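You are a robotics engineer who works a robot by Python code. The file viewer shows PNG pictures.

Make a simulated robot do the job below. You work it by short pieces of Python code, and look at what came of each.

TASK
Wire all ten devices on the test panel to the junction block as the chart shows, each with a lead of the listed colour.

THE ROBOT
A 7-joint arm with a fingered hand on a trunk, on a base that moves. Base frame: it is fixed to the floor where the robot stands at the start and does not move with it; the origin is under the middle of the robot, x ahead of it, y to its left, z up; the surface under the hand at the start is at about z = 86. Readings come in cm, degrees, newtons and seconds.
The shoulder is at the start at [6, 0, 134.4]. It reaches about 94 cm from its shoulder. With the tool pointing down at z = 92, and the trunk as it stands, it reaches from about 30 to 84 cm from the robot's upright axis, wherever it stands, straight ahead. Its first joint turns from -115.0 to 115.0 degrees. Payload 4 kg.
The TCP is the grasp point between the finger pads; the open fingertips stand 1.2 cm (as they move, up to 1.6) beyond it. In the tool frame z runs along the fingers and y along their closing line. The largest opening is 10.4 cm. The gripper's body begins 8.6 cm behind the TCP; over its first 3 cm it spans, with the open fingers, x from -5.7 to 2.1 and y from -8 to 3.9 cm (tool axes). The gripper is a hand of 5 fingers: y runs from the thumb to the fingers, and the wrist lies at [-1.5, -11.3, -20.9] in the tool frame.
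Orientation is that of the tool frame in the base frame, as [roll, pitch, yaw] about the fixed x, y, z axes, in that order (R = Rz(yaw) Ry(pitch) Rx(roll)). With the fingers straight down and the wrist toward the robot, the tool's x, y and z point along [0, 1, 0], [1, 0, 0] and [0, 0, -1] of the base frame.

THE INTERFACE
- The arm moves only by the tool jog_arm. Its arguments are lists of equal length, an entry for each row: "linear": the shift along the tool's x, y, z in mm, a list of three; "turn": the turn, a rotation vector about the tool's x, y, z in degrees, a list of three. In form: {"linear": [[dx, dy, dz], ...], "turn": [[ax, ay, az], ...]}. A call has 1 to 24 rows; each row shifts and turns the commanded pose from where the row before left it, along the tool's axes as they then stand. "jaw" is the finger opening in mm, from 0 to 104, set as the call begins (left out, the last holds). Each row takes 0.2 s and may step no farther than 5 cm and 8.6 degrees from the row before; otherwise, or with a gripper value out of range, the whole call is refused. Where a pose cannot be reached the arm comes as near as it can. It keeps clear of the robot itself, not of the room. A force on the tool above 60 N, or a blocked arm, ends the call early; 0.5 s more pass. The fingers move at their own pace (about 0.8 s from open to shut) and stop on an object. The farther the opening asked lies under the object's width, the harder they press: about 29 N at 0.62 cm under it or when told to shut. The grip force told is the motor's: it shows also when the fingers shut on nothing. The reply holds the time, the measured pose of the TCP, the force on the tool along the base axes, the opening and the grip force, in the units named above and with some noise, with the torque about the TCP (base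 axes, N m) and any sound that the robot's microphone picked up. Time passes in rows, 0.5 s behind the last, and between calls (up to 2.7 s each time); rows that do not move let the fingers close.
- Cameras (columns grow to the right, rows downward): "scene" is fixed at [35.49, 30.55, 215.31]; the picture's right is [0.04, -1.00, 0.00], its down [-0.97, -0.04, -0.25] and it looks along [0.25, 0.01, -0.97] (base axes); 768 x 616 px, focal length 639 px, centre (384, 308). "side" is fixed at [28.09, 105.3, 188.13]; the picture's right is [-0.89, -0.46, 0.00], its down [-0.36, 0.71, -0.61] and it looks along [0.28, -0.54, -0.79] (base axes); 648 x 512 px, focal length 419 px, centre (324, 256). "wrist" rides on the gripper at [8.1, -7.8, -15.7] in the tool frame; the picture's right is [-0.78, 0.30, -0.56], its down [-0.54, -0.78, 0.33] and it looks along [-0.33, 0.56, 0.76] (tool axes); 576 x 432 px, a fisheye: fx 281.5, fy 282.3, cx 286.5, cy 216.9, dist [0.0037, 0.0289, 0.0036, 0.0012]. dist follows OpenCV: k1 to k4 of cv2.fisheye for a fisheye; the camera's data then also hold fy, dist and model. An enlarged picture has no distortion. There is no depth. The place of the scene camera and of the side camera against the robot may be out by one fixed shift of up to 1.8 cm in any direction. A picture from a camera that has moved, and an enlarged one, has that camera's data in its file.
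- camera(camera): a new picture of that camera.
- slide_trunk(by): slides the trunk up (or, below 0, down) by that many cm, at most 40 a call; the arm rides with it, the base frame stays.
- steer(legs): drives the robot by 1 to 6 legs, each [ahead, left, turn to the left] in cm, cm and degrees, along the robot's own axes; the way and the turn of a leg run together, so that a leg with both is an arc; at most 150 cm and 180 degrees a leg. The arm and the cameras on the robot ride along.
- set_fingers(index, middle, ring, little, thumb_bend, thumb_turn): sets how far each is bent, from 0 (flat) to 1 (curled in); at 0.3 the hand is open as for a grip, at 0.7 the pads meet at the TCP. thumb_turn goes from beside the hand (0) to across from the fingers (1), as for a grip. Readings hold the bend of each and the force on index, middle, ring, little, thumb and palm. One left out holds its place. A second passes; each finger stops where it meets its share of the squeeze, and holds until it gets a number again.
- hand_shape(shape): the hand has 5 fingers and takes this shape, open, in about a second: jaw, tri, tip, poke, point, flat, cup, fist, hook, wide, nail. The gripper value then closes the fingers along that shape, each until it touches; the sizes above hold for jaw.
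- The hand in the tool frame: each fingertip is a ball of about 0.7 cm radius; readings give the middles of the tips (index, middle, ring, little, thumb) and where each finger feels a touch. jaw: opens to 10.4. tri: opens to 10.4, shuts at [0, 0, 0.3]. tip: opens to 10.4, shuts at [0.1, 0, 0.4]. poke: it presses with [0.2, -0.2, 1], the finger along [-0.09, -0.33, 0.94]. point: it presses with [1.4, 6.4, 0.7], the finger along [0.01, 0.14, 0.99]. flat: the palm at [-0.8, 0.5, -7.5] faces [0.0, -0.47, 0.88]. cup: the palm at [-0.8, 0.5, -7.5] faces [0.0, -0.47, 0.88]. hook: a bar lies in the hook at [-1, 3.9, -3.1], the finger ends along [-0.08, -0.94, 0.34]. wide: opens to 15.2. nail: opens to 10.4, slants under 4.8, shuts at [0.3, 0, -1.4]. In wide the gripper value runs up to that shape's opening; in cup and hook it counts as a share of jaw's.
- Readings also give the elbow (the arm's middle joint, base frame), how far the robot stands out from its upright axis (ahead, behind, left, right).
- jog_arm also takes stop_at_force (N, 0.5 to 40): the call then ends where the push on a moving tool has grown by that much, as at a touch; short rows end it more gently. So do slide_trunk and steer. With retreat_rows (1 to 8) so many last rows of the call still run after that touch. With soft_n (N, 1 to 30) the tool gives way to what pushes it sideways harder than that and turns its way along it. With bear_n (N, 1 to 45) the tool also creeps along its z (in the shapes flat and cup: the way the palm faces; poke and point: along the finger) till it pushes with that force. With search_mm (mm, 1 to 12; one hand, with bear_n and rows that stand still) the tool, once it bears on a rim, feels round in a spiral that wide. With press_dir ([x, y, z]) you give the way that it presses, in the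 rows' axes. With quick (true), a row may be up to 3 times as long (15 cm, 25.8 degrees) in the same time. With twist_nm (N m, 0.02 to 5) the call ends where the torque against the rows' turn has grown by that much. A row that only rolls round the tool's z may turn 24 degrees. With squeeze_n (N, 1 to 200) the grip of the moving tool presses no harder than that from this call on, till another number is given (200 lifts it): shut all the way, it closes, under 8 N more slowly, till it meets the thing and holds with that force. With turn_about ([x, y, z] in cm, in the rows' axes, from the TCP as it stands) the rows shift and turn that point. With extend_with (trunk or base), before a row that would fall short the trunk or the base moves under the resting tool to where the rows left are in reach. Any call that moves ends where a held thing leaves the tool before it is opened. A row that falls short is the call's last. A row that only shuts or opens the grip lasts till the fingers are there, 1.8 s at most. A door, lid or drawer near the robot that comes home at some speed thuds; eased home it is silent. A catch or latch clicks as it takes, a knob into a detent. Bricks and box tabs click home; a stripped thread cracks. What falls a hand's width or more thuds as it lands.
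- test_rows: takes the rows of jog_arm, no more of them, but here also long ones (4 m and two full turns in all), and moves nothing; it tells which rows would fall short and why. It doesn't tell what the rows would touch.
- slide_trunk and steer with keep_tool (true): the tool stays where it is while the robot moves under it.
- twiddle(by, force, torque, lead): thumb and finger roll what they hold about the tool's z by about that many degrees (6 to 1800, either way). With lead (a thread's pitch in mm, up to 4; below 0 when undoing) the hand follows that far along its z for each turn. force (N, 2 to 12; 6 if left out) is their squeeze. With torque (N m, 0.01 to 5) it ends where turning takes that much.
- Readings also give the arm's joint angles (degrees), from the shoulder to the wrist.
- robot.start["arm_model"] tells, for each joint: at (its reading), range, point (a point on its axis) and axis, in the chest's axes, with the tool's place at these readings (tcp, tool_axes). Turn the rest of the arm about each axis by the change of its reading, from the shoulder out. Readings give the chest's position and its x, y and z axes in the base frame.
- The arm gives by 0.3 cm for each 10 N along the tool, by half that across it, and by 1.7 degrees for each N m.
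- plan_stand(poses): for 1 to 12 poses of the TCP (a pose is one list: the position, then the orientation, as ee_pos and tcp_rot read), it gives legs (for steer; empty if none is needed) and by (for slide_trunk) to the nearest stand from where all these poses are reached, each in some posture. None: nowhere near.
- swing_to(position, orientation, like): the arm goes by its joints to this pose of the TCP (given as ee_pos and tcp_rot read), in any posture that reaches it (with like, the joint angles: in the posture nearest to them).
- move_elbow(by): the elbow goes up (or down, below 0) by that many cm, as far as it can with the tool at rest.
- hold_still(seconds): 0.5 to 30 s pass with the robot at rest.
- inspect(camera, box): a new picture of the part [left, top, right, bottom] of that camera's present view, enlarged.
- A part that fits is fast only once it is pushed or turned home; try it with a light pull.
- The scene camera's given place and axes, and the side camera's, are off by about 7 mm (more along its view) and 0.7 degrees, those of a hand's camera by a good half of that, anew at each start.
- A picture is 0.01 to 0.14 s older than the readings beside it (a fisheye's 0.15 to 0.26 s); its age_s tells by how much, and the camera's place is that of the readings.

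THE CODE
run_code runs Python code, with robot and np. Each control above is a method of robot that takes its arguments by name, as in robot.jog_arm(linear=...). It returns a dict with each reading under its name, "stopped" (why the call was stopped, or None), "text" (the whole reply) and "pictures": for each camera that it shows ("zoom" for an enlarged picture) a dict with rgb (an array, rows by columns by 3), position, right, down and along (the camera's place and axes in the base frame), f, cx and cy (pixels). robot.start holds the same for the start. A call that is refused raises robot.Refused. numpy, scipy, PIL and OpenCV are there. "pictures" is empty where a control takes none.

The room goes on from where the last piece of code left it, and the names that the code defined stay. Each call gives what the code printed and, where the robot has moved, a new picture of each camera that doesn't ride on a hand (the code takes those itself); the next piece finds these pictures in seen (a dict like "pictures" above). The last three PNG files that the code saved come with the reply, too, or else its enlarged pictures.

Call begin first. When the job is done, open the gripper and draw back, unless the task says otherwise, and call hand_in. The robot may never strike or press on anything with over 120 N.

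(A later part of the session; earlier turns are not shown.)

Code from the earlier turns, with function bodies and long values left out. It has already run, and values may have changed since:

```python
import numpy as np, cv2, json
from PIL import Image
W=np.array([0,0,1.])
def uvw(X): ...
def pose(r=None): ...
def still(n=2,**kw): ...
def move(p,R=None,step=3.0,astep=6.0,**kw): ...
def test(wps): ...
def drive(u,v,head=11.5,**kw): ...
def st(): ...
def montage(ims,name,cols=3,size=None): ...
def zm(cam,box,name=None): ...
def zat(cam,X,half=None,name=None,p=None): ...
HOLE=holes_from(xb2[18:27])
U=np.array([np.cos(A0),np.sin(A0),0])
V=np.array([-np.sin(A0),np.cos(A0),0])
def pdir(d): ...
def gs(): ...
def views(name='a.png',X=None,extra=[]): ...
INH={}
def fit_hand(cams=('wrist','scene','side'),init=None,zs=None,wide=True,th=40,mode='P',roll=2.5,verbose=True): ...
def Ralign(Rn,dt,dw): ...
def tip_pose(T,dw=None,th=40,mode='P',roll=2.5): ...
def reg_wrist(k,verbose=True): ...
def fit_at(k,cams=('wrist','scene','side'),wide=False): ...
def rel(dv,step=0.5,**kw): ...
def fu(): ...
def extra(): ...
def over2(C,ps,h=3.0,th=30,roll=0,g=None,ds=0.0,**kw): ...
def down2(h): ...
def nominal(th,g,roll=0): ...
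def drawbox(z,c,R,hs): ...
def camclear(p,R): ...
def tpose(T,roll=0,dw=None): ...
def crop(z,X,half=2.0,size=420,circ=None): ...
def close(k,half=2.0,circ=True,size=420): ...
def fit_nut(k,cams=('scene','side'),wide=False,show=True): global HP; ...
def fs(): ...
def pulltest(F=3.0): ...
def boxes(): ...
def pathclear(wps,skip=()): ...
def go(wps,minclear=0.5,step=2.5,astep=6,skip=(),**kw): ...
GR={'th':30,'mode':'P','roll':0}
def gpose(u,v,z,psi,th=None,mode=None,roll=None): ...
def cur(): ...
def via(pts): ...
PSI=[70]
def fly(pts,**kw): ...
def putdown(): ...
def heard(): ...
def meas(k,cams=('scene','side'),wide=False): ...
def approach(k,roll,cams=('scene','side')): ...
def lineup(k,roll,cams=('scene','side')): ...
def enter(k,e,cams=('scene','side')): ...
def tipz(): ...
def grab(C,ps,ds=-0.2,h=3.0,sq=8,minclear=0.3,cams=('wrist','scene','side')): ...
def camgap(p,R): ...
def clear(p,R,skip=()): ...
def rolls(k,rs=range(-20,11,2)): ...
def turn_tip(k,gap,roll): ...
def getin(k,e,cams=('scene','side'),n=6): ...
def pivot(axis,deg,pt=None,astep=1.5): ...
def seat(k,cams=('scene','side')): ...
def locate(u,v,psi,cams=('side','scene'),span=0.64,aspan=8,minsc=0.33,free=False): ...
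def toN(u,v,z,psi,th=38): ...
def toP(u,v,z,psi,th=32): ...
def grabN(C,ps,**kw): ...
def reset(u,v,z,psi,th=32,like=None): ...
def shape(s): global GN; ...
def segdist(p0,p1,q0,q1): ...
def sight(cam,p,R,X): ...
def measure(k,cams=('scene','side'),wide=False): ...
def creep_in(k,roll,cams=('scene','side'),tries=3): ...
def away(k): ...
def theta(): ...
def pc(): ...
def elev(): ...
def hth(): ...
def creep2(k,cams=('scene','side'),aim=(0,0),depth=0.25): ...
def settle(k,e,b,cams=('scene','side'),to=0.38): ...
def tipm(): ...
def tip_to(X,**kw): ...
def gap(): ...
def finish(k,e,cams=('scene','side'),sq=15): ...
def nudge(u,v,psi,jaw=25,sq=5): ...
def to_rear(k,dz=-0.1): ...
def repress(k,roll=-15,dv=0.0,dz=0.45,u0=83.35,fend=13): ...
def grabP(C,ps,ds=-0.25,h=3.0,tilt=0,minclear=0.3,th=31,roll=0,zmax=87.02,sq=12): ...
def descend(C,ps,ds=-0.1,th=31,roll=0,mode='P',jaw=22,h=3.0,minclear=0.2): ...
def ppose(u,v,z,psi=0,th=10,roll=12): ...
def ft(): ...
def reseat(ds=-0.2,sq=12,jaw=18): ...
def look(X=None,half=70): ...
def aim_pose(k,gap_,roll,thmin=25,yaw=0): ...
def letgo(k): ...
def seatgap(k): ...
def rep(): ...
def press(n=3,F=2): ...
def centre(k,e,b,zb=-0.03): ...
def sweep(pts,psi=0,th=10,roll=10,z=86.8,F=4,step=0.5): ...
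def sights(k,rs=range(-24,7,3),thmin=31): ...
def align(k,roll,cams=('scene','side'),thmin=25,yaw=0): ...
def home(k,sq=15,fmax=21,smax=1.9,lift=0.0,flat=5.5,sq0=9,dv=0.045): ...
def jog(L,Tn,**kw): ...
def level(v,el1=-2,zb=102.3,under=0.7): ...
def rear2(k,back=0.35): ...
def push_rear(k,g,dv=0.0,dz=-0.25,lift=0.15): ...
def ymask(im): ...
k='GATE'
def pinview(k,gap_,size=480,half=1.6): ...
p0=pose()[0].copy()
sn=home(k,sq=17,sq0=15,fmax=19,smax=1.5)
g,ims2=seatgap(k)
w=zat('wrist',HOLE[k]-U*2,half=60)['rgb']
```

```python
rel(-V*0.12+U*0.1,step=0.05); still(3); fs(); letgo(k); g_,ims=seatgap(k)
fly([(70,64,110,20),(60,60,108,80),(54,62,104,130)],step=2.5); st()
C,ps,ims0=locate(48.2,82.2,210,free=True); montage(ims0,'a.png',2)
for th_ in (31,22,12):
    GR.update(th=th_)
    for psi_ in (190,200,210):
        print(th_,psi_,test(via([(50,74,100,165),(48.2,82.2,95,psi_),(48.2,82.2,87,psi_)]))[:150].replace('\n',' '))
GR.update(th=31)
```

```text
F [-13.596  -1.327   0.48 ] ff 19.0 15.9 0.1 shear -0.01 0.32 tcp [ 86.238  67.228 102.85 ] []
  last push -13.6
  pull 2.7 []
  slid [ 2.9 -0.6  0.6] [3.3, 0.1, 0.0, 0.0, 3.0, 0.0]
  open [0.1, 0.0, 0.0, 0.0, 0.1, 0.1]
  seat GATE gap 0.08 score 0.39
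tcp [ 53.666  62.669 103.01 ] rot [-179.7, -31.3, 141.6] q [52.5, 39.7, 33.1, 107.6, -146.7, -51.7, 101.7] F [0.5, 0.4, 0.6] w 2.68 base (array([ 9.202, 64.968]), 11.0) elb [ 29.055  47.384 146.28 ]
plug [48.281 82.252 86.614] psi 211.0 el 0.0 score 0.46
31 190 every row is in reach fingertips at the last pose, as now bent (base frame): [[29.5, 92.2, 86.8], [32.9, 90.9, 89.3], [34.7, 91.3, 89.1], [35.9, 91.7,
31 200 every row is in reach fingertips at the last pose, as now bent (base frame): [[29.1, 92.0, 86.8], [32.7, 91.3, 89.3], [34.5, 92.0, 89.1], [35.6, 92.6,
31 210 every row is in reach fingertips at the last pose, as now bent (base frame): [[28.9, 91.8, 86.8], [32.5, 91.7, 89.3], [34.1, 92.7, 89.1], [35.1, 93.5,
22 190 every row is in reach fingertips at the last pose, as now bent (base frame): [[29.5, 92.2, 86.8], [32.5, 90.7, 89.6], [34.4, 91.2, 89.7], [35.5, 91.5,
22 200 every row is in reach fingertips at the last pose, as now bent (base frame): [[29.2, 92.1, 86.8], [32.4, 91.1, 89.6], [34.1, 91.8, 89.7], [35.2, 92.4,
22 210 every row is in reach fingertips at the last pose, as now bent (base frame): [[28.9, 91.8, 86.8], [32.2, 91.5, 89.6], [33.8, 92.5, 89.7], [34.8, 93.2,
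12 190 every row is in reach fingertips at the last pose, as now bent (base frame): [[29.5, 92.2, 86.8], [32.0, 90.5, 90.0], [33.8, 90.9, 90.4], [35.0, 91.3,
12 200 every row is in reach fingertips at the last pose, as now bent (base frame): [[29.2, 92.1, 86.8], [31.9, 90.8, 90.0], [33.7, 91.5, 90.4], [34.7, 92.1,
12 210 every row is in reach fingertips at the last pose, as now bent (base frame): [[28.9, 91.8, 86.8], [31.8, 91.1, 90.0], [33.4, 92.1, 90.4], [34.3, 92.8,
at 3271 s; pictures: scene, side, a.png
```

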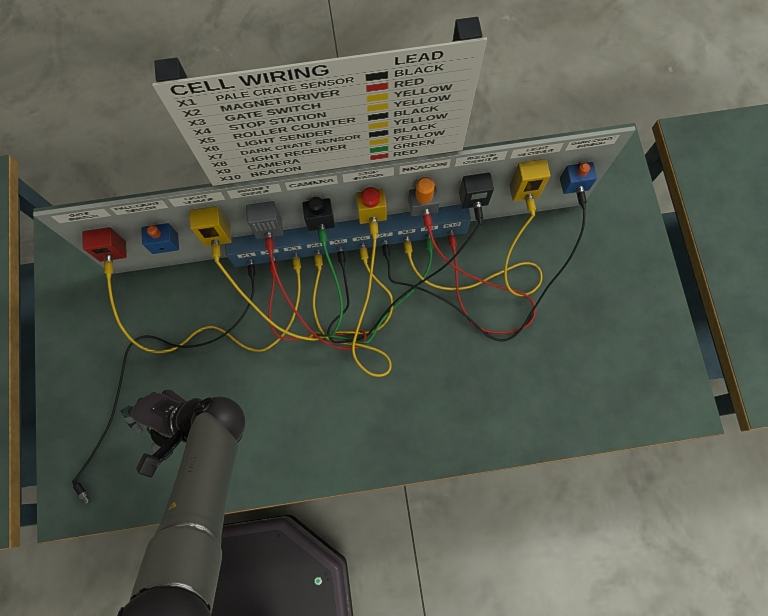

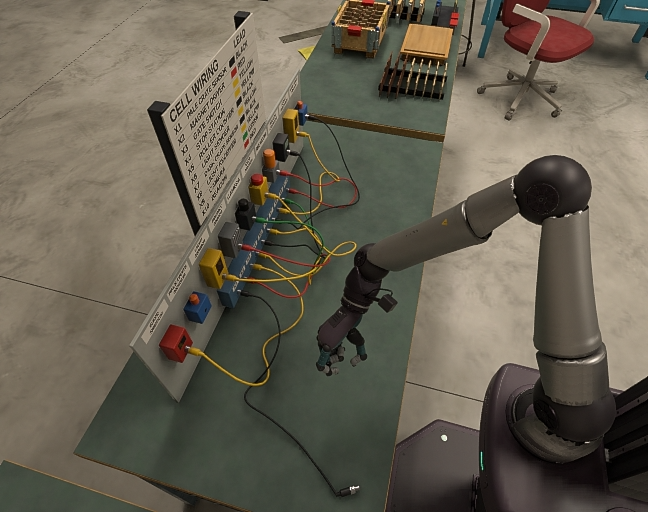

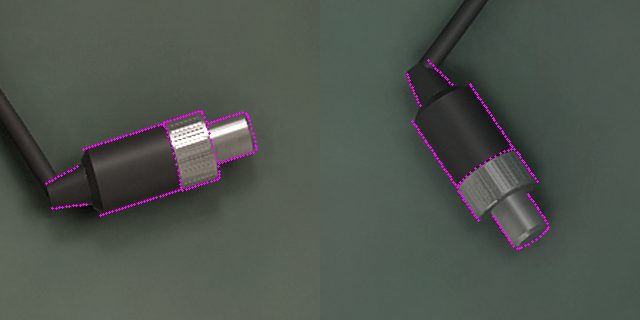

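```python
still(3,jaw=24,squeeze_n=8)
fly([(50,74,100,165),(48.4,82.3,95,ps)],step=2.5); st()
ims=grabP(C,ps,ds=-0.25,th=31,roll=0); montage(ims,'a.png',3); st()
```

```text
tcp [47.791 82.288 93.3  ] rot [-179.8, -30.8, -137.5] q [-18.6, 55.8, -3.1, 87.7, -148.6, -77.9, 66.7] F [-0.7, -0.4, 0.4] w 2.39 base (array([ 9.202, 64.968]), 11.0) elb [ 43.253  74.03  138.86 ]
pressed z 86.74 86.89 [2.6, 0.0, 0.0, 0.0, 2.6, 0.0] 2 off [-0.13 -0.3 ]
closed z 86.73 86.84 gap 2.55 [8.6, 0.0, 0.0, 0.0, 6.4, 0.0]
lifted gap 2.44 [5.8, 0.1, 0.1, 0.0, 5.8, 0.1] [ 0.1  0.2 -0.2]
plug axis above tips -0.25 psi -155.5 el -4.3 [0.33, 0.45, 0.42] theta 35.4
tcp [47.969 81.965 87.1  ] rot [-179.9, -31.1, -137.5] q [-21.2, 64.9, -7.4, 83.7, -144.1, -75.5, 61.6] F [0.4, -0.1, -0.5] w 0.87 base (array([ 9.202, 64.968]), 11.0) elb [ 45.354  76.125 133.87 ]
at 3286 s; pictures: scene, side, a.png
```

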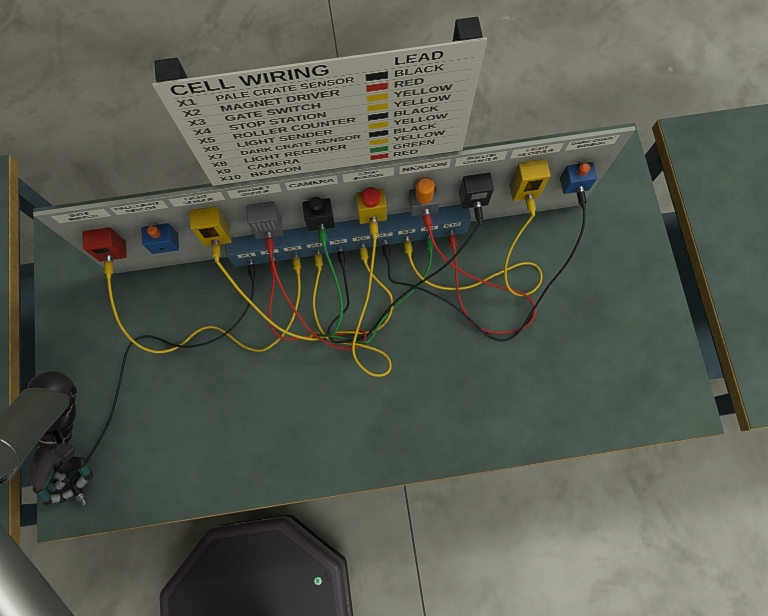

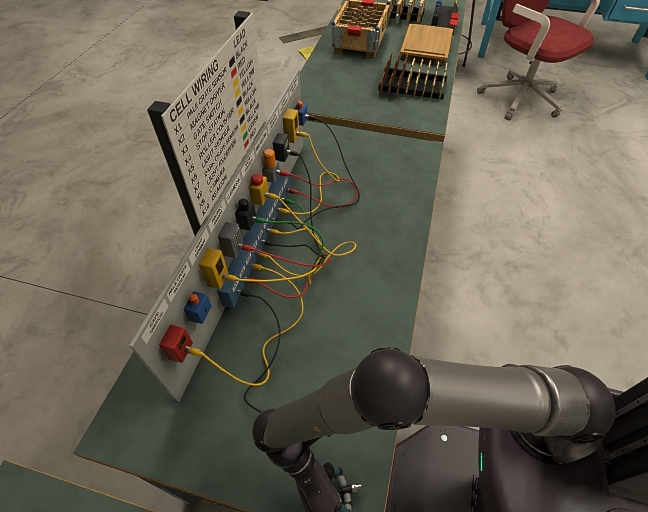

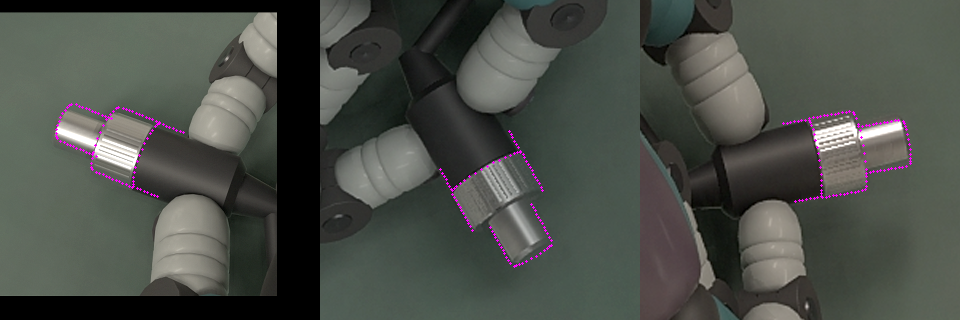

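```python
rel(-W*(tipz()-87.3),step=0.5,stop_at_force=3); rel(-W*0.45,step=0.15,stop_at_force=1.5); still(4,jaw=21,squeeze_n=8); rel(W*0.3,step=0.15); still(3)
c0=pc(); C,ps,ims0=locate(c0[0],c0[1],205,cams=('scene','side'),minsc=0.25,free=True); print(cur())
montage(ims0,'a.png',2)
```

```text
plug [48.088 82.031 86.625] psi 206.6 el -1.3 score 0.43
(array([48.494, 82.164, 87.175]), np.float64(-149.20593361332823))
at 3291 s; pictures: scene, side, a.png
```

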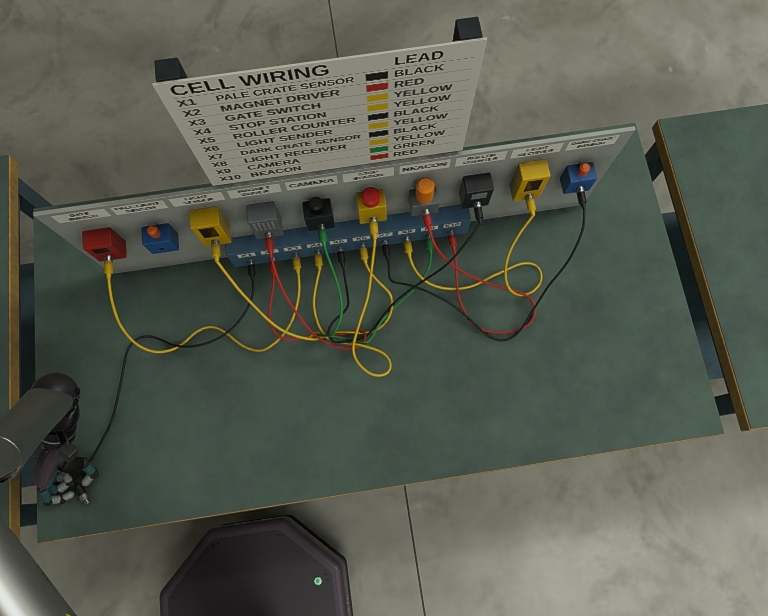

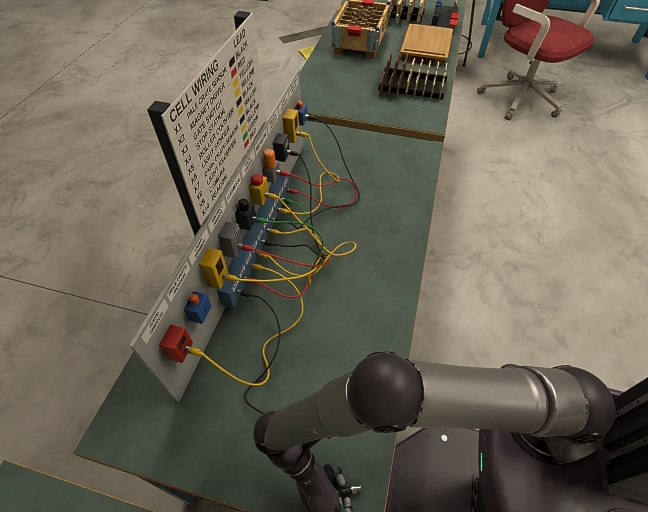

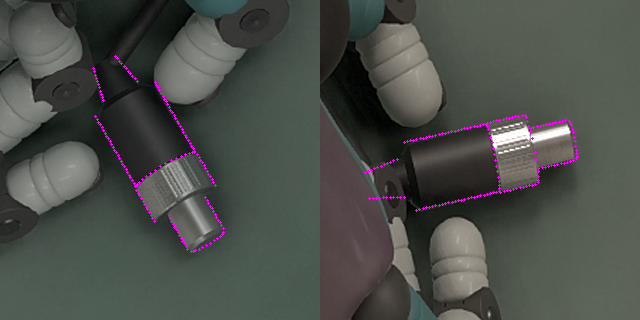

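```python
rel(W*1.5,step=0.5); still(2,jaw=23,squeeze_n=8)
ims=grabP(C,ps-4,ds=0.0,h=2.0,th=31,roll=0); montage(ims,'a.png',3); print(pc(),tipm())
```

```text
pressed z 86.74 86.83 [0.0, 0.9, 0.1, 0.0, 1.2, 0.0] 1 off [0.15 0.08]
closed z 86.82 86.89 gap 2.56 [7.4, 0.0, 0.0, 0.0, 5.3, 0.1]
lifted gap 2.60 [4.9, 0.0, 0.0, 0.1, 5.0, 0.0] [-0.1 -0.1 -0.3]
plug axis above tips 0.13 psi -158.0 el 4.3 [0.33, 0.39, 0.37] theta 26.8
[48.044 81.981 88.547] [48.035 81.905 88.416]
at 3302 s; pictures: scene, side, a.png
```

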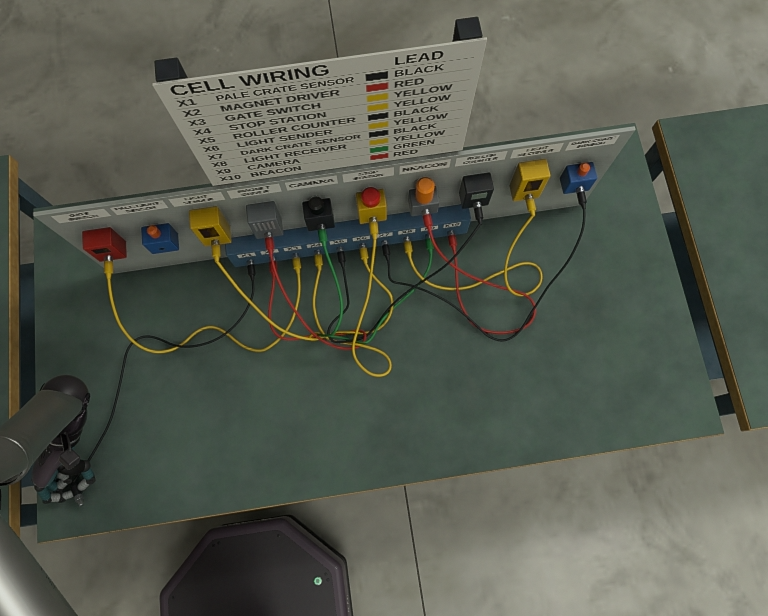

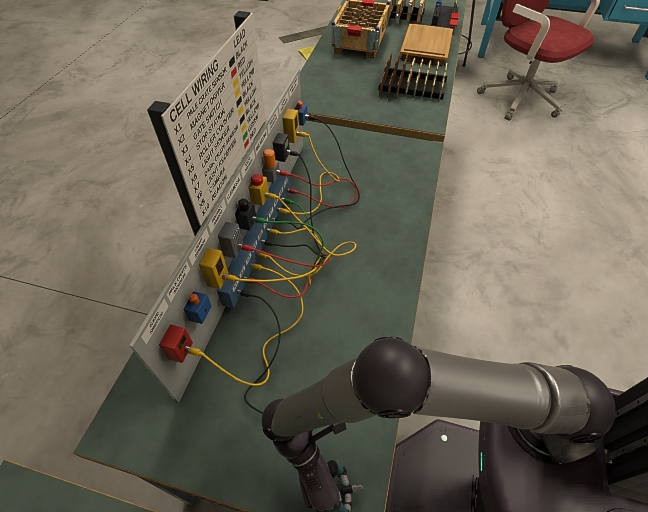

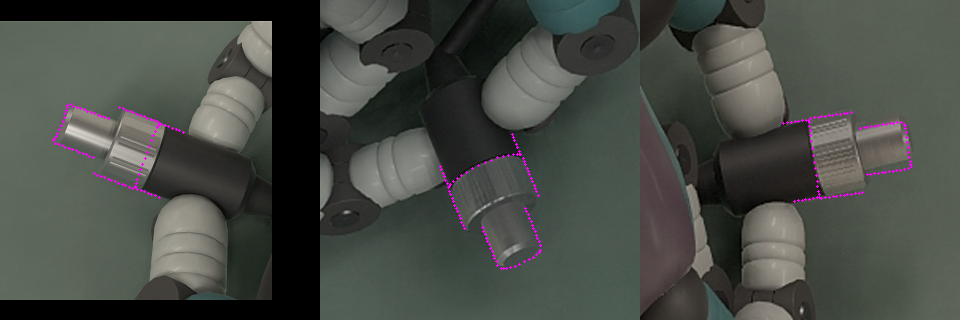

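```python
k='PALE'
still(3,jaw=0,squeeze_n=15); rep()
for p_ in [(49,81,93,195),(52,76,99,160),(56,70,104,110),(62,63,106,60)]:
    fly([p_],step=1.0,astep=5); rep()
    if gap()<2.15 or np.linalg.norm(fu())>3: raise RuntimeError('check')
drive(10,61,keep_tool=True); rep(); st()
for p_ in [(69,58,107,25),(76,57.5,106,5)]:
    fly([p_],step=1.0,astep=5); rep()
st()
z1=zm('side',[150,260,370,434])
montage([cv2.resize(z1['rgb'],(900,712))],'a.png',1)
```

```text
[48.1 82.1 88.4] [ 0.   0.1 -0.3] 6.6 6.6 2.6
[49.1 80.8 93. ] [ 0.  -0.3  0.4] 6.6 6.7 2.6
[52.1 76.  99. ] [ 0.   0.5 -0.3] 6.7 6.8 2.6
[ 56.  70. 104.] [ 0.3 -0.3 -1. ] 6.3 6.3 2.58
[ 62.   63.1 105.9] [-0.6 -0.2  0.1] 6.2 6.1 2.58
[ 62.   63.1 106.1] [-0.6  0.7 -0.6] 7.4 7.4 2.62
tcp [ 62.32   63.514 104.8  ] rot [-179.9, -31.2, 71.8] q [-17.4, 22.1, -23.7, 129.4, -38.4, -21.8, 81.2] F [-0.7, 0.6, -0.6] w 0.9 base (array([10.477, 60.985]), 11.1) elb [ 29.122  64.734 151.79 ]
[ 68.8  58.1 106.8] [-0.6 -0.3 -0.1] 7.3 7.3 2.62
[ 76.2  57.4 106. ] [-0.  -0.6 -0.3] 5.9 6.0 2.62
tcp [ 76.783  57.378 104.67 ] rot [179.6, -31.2, 17.0] q [-48.3, 57.7, -60.4, 94.5, 13.7, 23.1, 99.6] F [0.1, -0.6, -0.3] w 0.89 base (array([10.477, 60.985]), 11.1) elb [ 36.351  82.78  138.02 ]
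at 3318 s; pictures: scene, side, a.png
```

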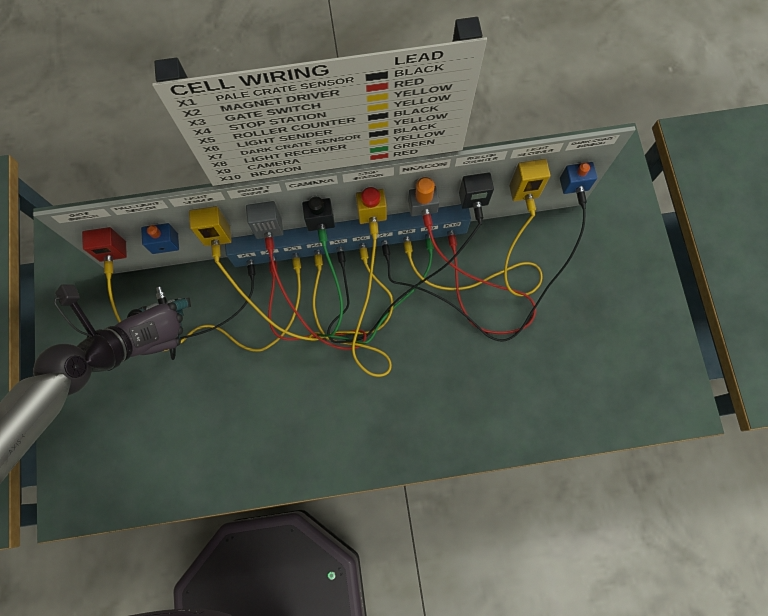

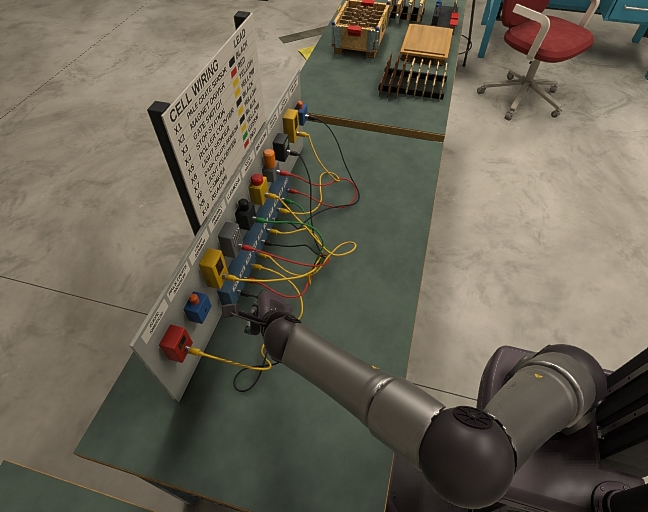

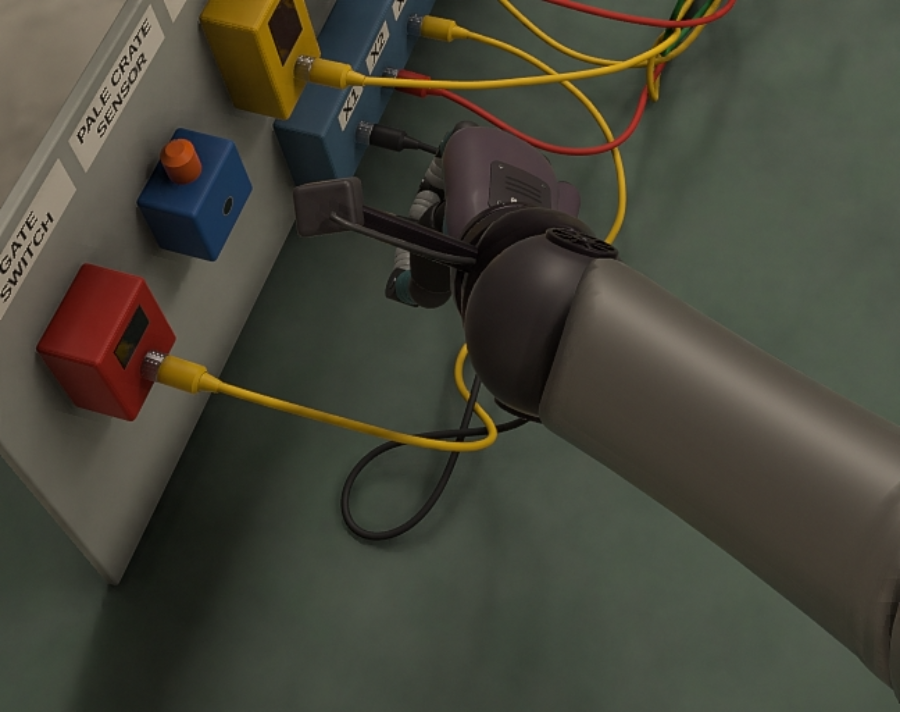

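```python
rel(U*0.01); GR.update(roll=-12); fly([(80,57.8,104.4,0)],step=0.8,astep=3); still(3); rep()
ims=fit_hand(('wrist','scene','side'),init=(INH['c'],INH['d']),wide=True); print(theta(),pc(),tipm()); print(rolls(k,range(-24,11,3))); sights(k,thmin=22)
for r_ in (-18,-15,-12,-9,-6):
    P_=aim_pose(k,0,r_,20)[0]; print(r_,clear(P_[0]+U*1.7,P_[1]),camgap(P_[0]+U*1.7,P_[1]))
montage(ims,'a.png',3)
```

```text
[ 79.9  57.8 104.5] [-0.1 -0.1 -0.1] 5.9 5.8 2.62
in hand c [ 0.462 -0.31  -1.371] d [ 0.923 -0.045  0.382] tip [ 83.217  58.387 104.953] psi 4.5 el 7.6 [0.47, 0.69, 0.65]
22.48240593756384 [ 80.075  58.139 104.531] [ 79.929  57.995 104.577]
[(-24, 1.45, 0.9), (-21, 1.5, 0.9), (-18, 1.62, 0.9), (-15, 1.87, 0.9), (-12, 2.12, 0.9), (-9, 2.37, 0.9), (-6, 2.63, 0.9), (-3, 2.9, 0.9), (0, 3.19, 0.9), (3, 3.5, 0.9), (6, 3.8, 0.9), (9, 4.08, 0.9)]
-24 0.9 3.5 | -21 0.9 3.2 | -18 0.9 2.9 | -15 0.8 2.5 | -12 0.8 2.2 | -9 0.3 2.0 | -6 -0.2 1.7 | -3 -0.7 1.5 | 0 -1.0 1.3 | 3 -1.4 1.1 | 6 -1.9 1.0 | 
-18 (0.9, 'thT', 'PALE') (1.62, 'panel')
-15 (0.9, 'thT', 'PALE') (1.87, 'panel')
-12 (0.9, 'thT', 'PALE') (2.12, 'panel')
-9 (0.9, 'thT', 'PALE') (2.37, 'panel')
-6 (0.9, 'thT', 'PALE') (2.63, 'panel')
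at 3321 s; pictures: scene, side, a.png
```

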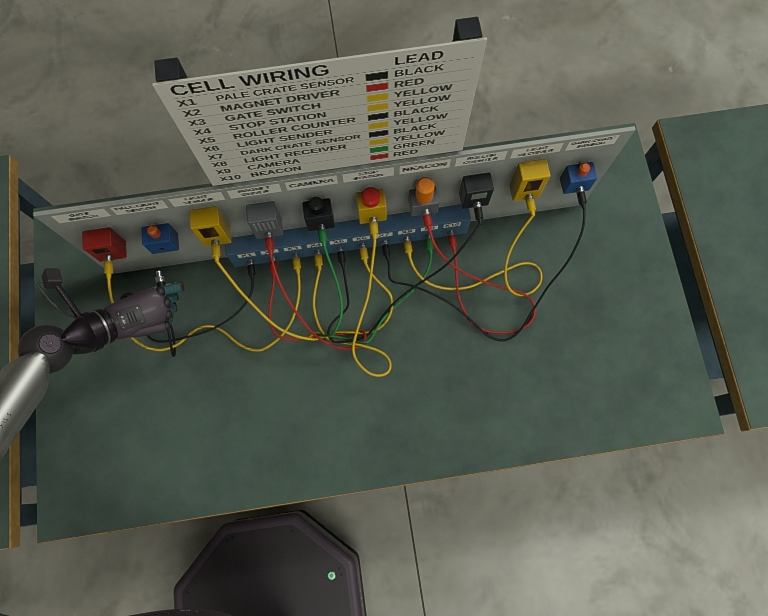

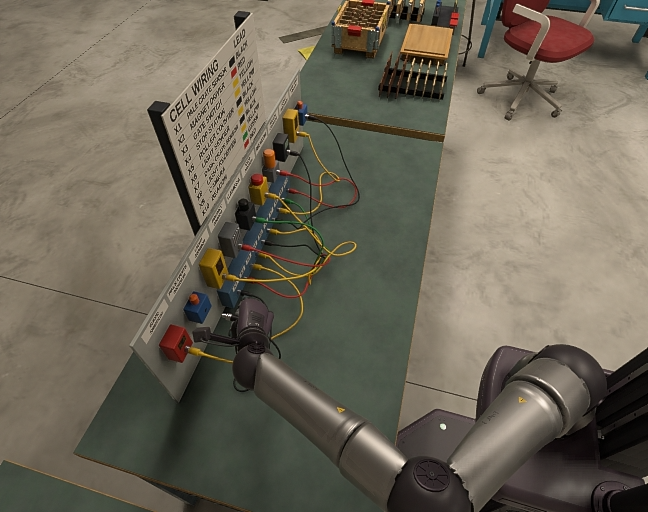

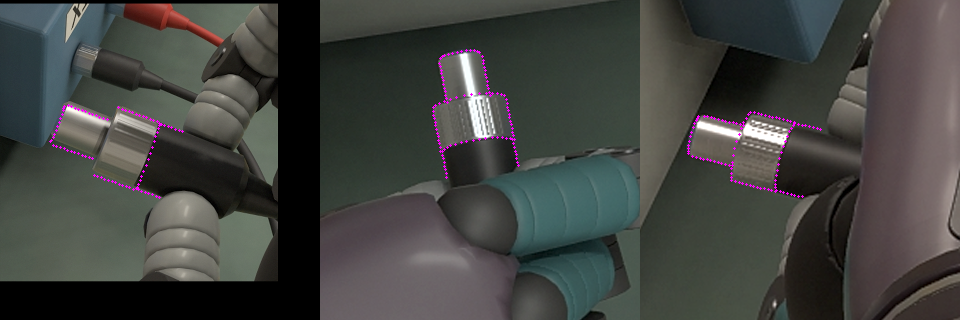

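```python
(p,R),el=aim_pose(k,2.0,-14,23,0); go([(p-U*1.5,R),(p,R)],step=0.6,astep=2.5,minclear=0.2); PSI[0]=0; still(3)
ims=fit_hand(('wrist','scene','side'),init=(INH['c'],INH['d']),wide=True)
(p,R),el=aim_pose(k,1.1,-14,23,0); print(el); move(p,R,step=0.3,astep=1.2); still(3)
e,d,ims1=measure(k,('scene','side')); e2,b,ims2=fit_nut(k); print(theta(),hth()); rep(); print(camgap(pose()[0]+U*2.8,pose()[1]))
montage(ims+ims1+ims2+close(k,size=320),'a.png',5)
```

```text
in hand c [ 0.42  -0.275 -1.67 ] d [ 0.928 -0.075  0.366] tip [ 85.662  57.854 104.351] psi 1.6 el 1.1 [0.39, 0.26, 0.38]
1.4747513803370538
  tip-hole [-0.96 -0.04 -0.34] dir -0.4 2.5 [0.44, 0.31]
tip-hole [-0.983 -0.017 -0.445] body [-0.058 -0.409] dir 0.7 -0.6 -0.6 [0.44, 0.27]
23.387906866861034 23.647426432838344
[ 83.4  57.5 103.7] [-0.3  0.2 -0.7] 6.8 7.0 2.62
(1.6, 'panel')
at 3325 s; pictures: scene, side, a.png
```

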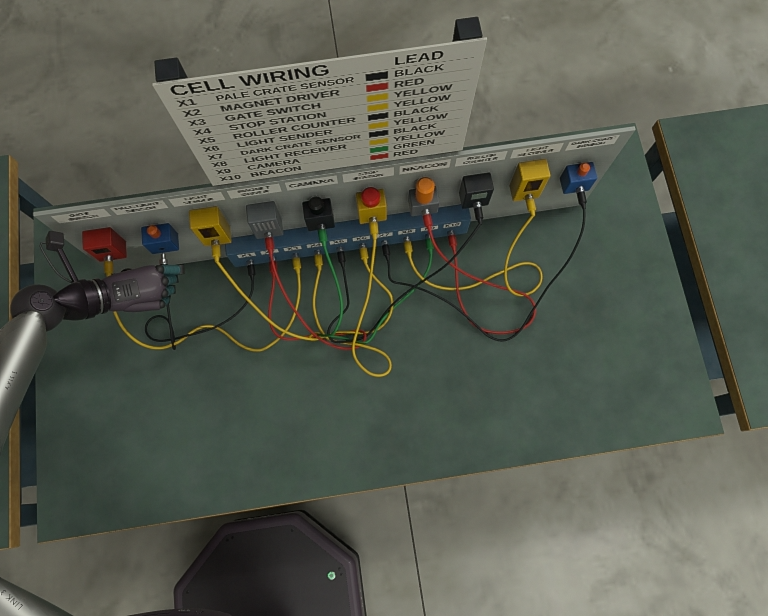

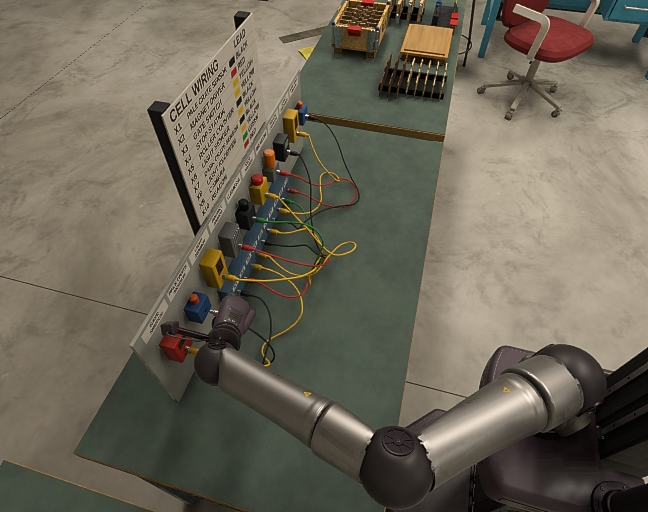

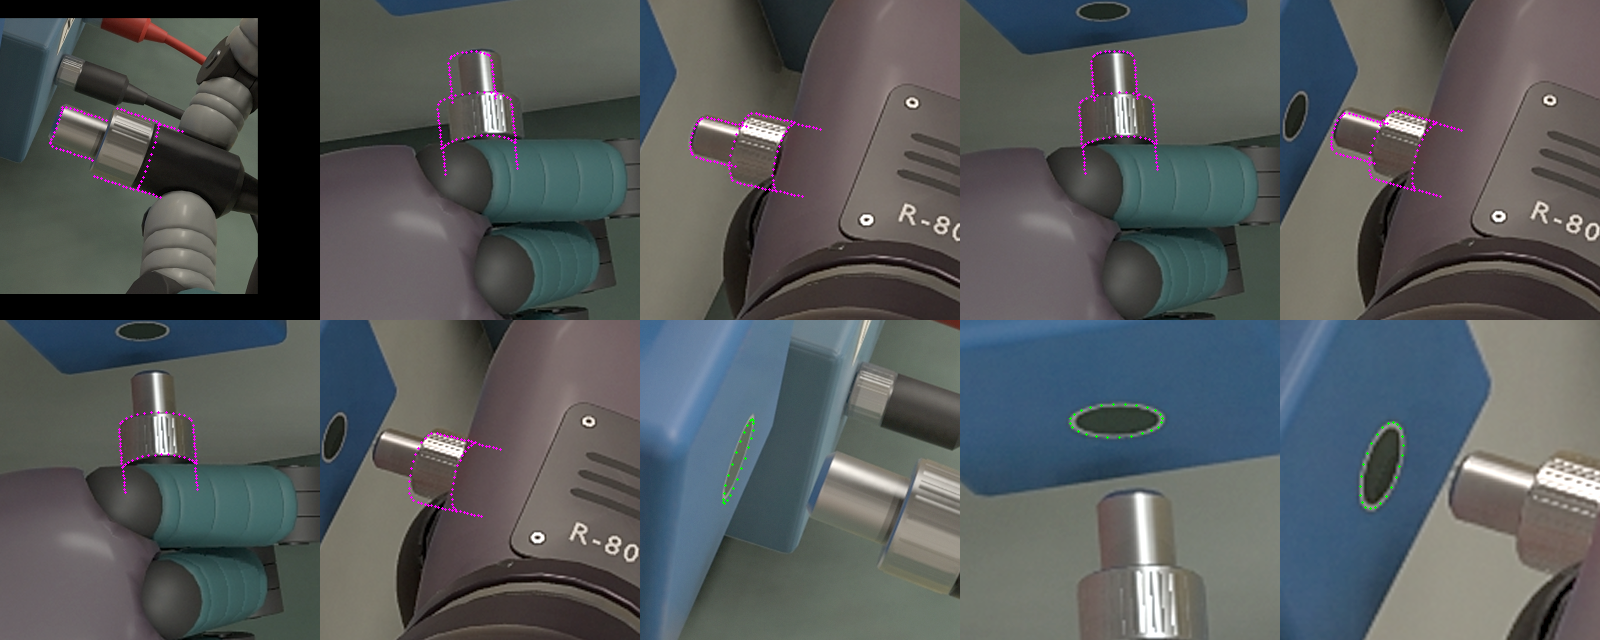

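```python
p0=pose()[0].copy(); rel(U*0.62+W*0.27+V*0.03,step=0.1); still(3); print(uvw(pose()[0]-p0)); rep(); e2,b,ims2=fit_nut(k)
montage(pinview(k,0.35)+[close(k,size=480)[0]],'a.png',3)
```

```text
[0.66  0.179 0.27 ]
[ 84.   57.7 104. ] [-0.1 -0.3  0.2] 6.8 6.9 2.62
tip-hole [-0.271  0.03  -0.263] body [-0.037 -0.217] dir 1.2 -0.8 -0.8 [0.44, 0.21]
at 3327 s; pictures: scene, side, a.png
```

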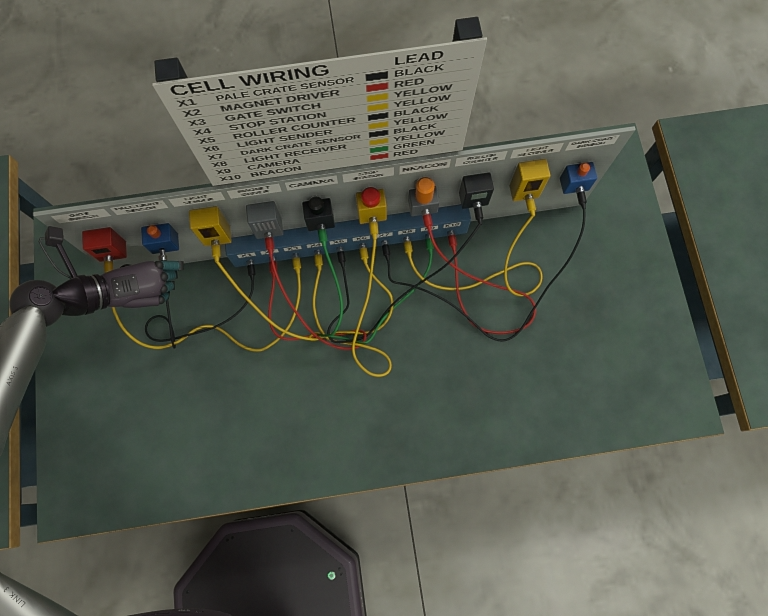

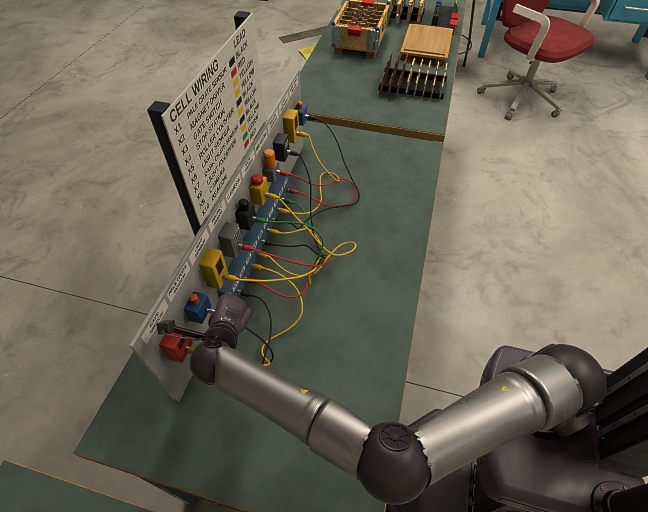

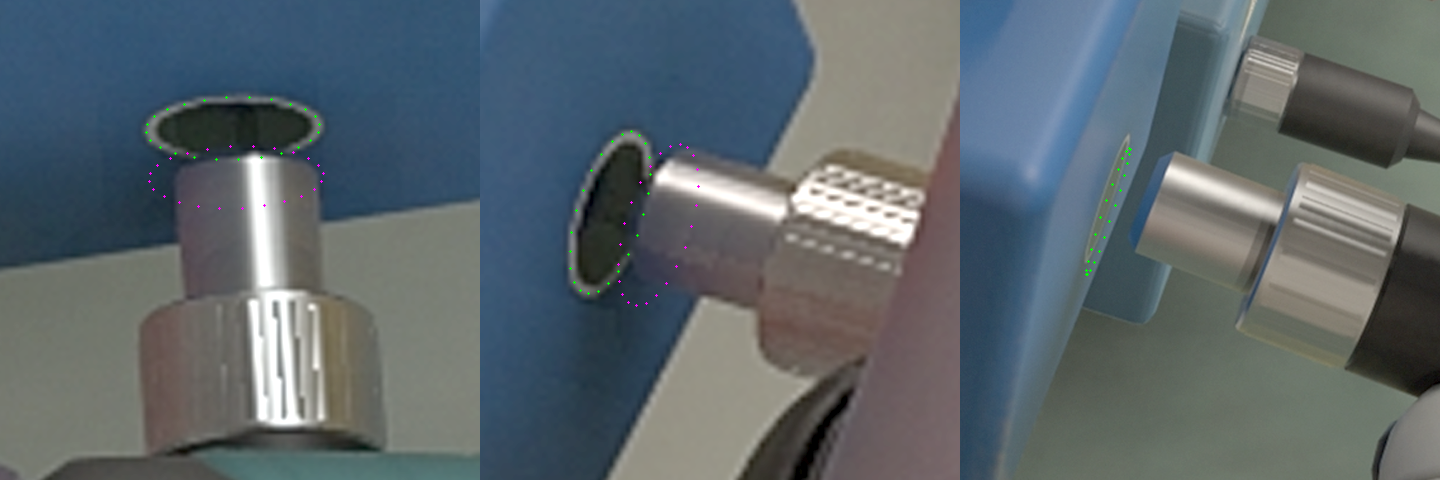

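```python
p0=pose()[0].copy(); rel(U*0.65+V*0.07,step=0.06); still(4); fs(); print(uvw(pose()[0]-p0),tipm())
e,b,ims3=fit_nut(k)
montage(pinview(k,0.0)+[close(k,size=480)[0]],'a.png',3)
```

```text
F [-1.765 -0.041 -0.47 ] ff 5.9 5.9 0.0 shear -0.09 0.41 tcp [ 84.971  57.114 102.72 ] []
[ 0.583 -0.193  0.09 ] [ 84.728  57.662 104.146]
tip-hole [ 0.153  0.124 -0.142] body [-0.066 -0.008] dir 3.4 -2.4 -2.4 [0.36, 0.2]
at 3331 s; pictures: scene, side, a.png
```

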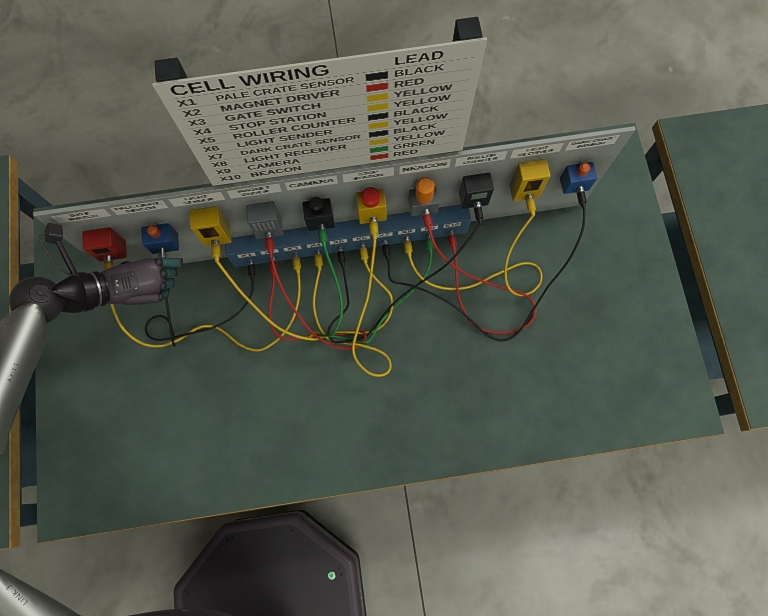

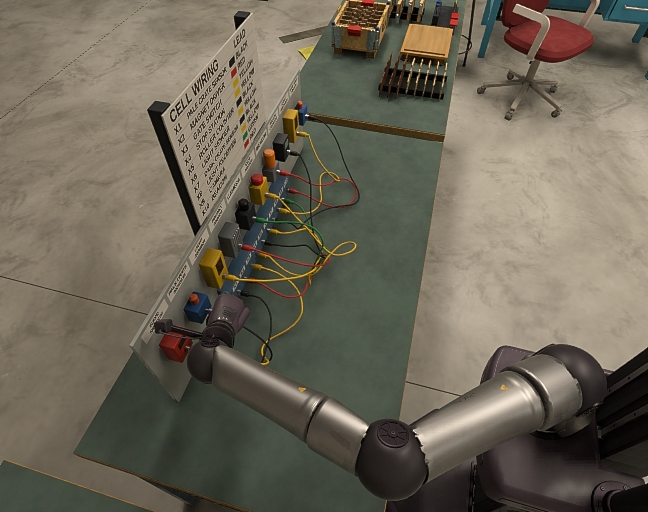

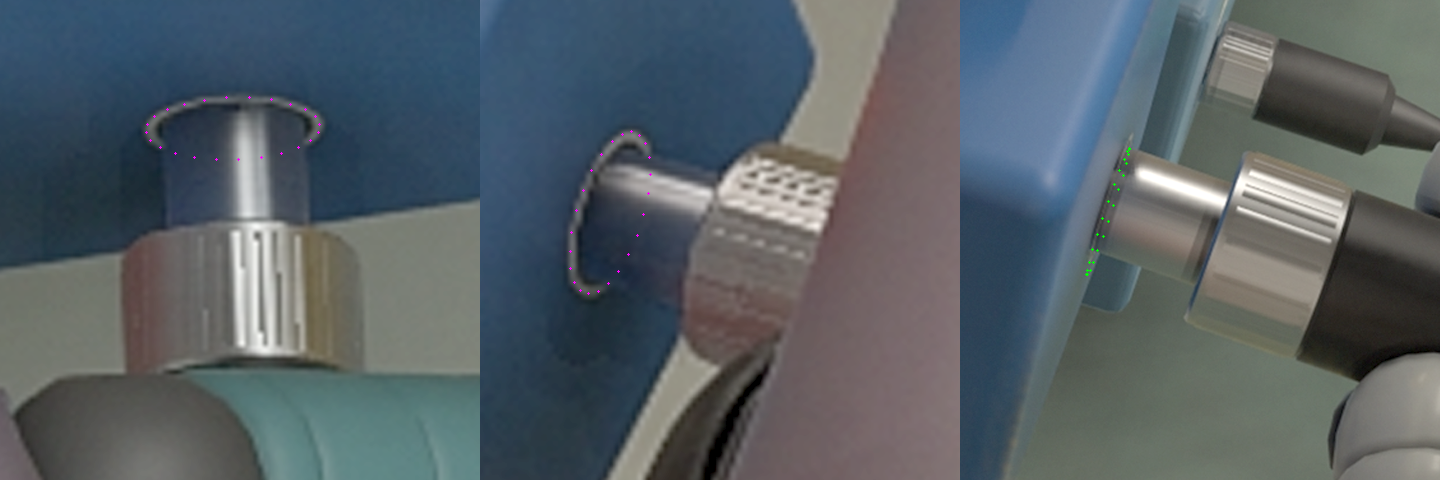

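```python
sn=home(k,sq=17,sq0=15,fmax=19,smax=1.5); print('snap',sn,tipm(),camgap(*pose()))
g,ims2=seatgap(k)
w=zat('wrist',HOLE[k]-U*2,half=60)['rgb']
montage([cv2.resize(w,(426,320))]+ims2+close(k,size=320),'a.png',3)
```

```text
[sound] heard: snap
   ['heard: snap'] at 1.20
  push -2.0/-1.5/-0.6(2.17) -1.9/1.4/-0.2(2.18) -4.1/1.7/-0.1(2.22) -5.4/1.4/-0.7(2.22) -8.3/1.8/-0.8(2.22) -9.3/1.5/-0.6(2.22) -11.9/1.5/-1.1(2.26) -9.9/1.0/-0.9(2.18)
F [-9.906  0.989 -0.95 ] ff 13.7 15.9 0.0 shear -0.09 0.33 tcp [ 85.947  56.992 102.51 ] []
snap True [ 85.74   57.565 103.943] (2.18, 'panel')
  seat PALE gap 0.12 score 0.16
at 3345 s; pictures: scene, side, a.png
```

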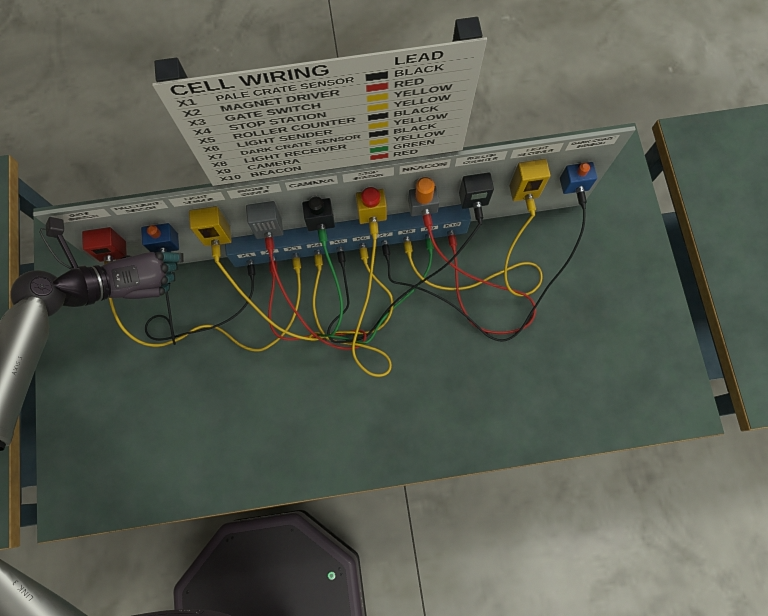

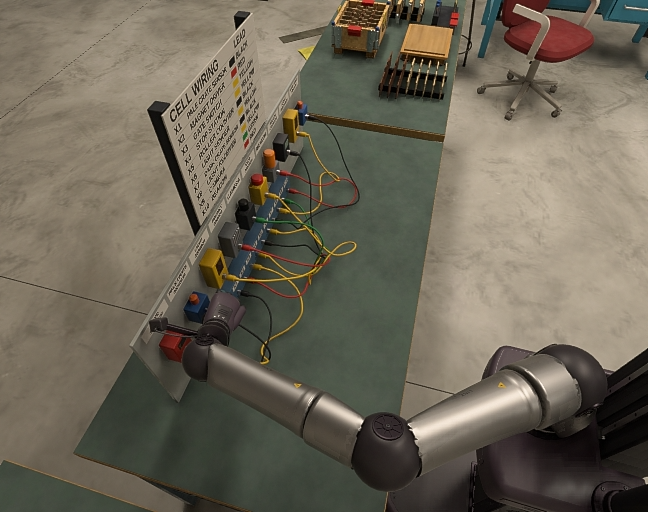

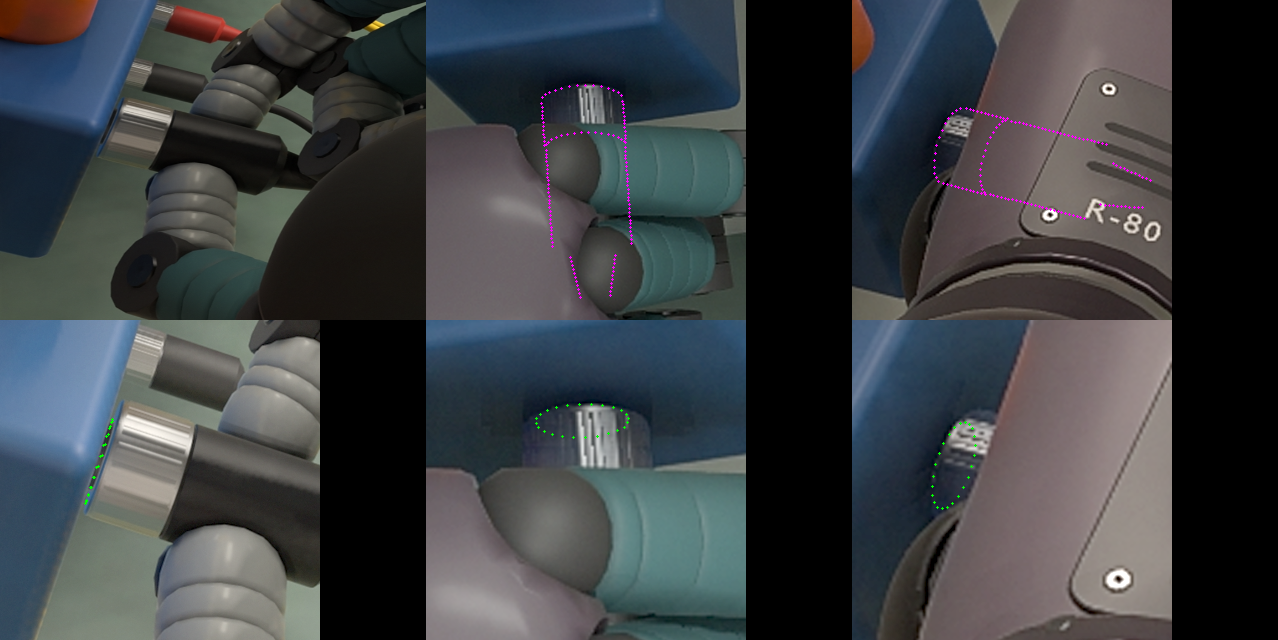

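```python
for i in range(3):
    rel(U*0.13+V*0.03,step=0.05); still(3); fs()
    if fu()[0]<-14.5: break
letgo(k)
fly([(68,58,114,10),(50,60,118,40)],step=2.5); st()
ALL=['X%d'%i for i in range(1,11)]+['GATE','PALE','LSEND','MAGNET','CAMERA','STOP','BEACON','ROLLER','LRECV','DARK']
def checkall():
    sc=[];sd=[];G={}
    for kk in ALL:
        g,ims=seatgap(kk); G[kk]=g
        a=[crop(zat(c,HOLE[kk]-U*1.2),HOLE[kk]-U*1.2,2.2,190) for c in ('scene','side')]
        for im in a: cv2.putText(im,'%s %.2f'%(kk,g),(3,184),0,0.5,(255,255,255),1)
        sc.append(a[0]); sd.append(a[1])
    Image.fromarray(np.vstack([np.hstack(sc[:10]),np.hstack(sd[:10]),np.hstack(sc[10:]),np.hstack(sd[10:])])).save('a.png'); return G
G=checkall()
```

```text
F [-10.116   1.207  -1.77 ] ff 13.8 16.3 0.0 shear -0.09 0.34 tcp [ 85.972  57.018 102.72 ] []
F [-12.378   1.381  -1.55 ] ff 13.6 16.3 0.1 shear -0.09 0.34 tcp [ 86.153  57.051 102.71 ] []
F [-12.364  -0.021  -0.85 ] ff 14.7 15.2 0.1 shear -0.03 0.43 tcp [ 86.194  57.002 102.67 ] []
  last push -13.6
  pull 2.2 []
  slid [ 1.7 -1.6 -0.4] [3.0, 0.0, 0.0, 0.0, 1.3, 0.0]
  open [0.0, 0.7, 0.1, 0.0, 0.1, 0.1]
tcp [ 50.212  60.549 116.54 ] rot [179.8, -31.2, 51.8] q [-95.6, 55.5, -126.6, 142.7, 80.6, 48.8, -12.2] F [0.2, 0.4, 0.4] w 2.8 base (array([10.477, 60.985]), 11.1) elb [ 14.125  89.602 139.01 ]
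  seat X1 gap 0.04 score 0.35
  seat X2 gap 0.02 score 0.31
  seat X3 gap 0.02 score 0.32
  seat X4 gap 0.04 score 0.54
  seat X5 gap 0.06 score 0.32
  seat X6 gap 0.10 score 0.34
  seat X7 gap 0.04 score 0.28
  seat X8 gap 0.04 score 0.57
  seat X9 gap 0.02 score 0.24
  seat X10 gap 0.08 score 0.53
  seat GATE gap 0.08 score 0.45
  seat PALE gap 0.04 score 0.51
  seat LSEND gap -0.02 score 0.62
  seat MAGNET gap 0.02 score 0.52
  seat CAMERA gap 0.08 score 0.31
  seat STOP gap 0.02 score 0.37
  seat BEACON gap 0.10 score 0.39
  seat ROLLER gap 0.10 score 0.45
  seat LRECV gap 0.02 score 0.66
  seat DARK gap 0.04 score 0.38
at 3369 s; pictures: scene, side, a.png
```

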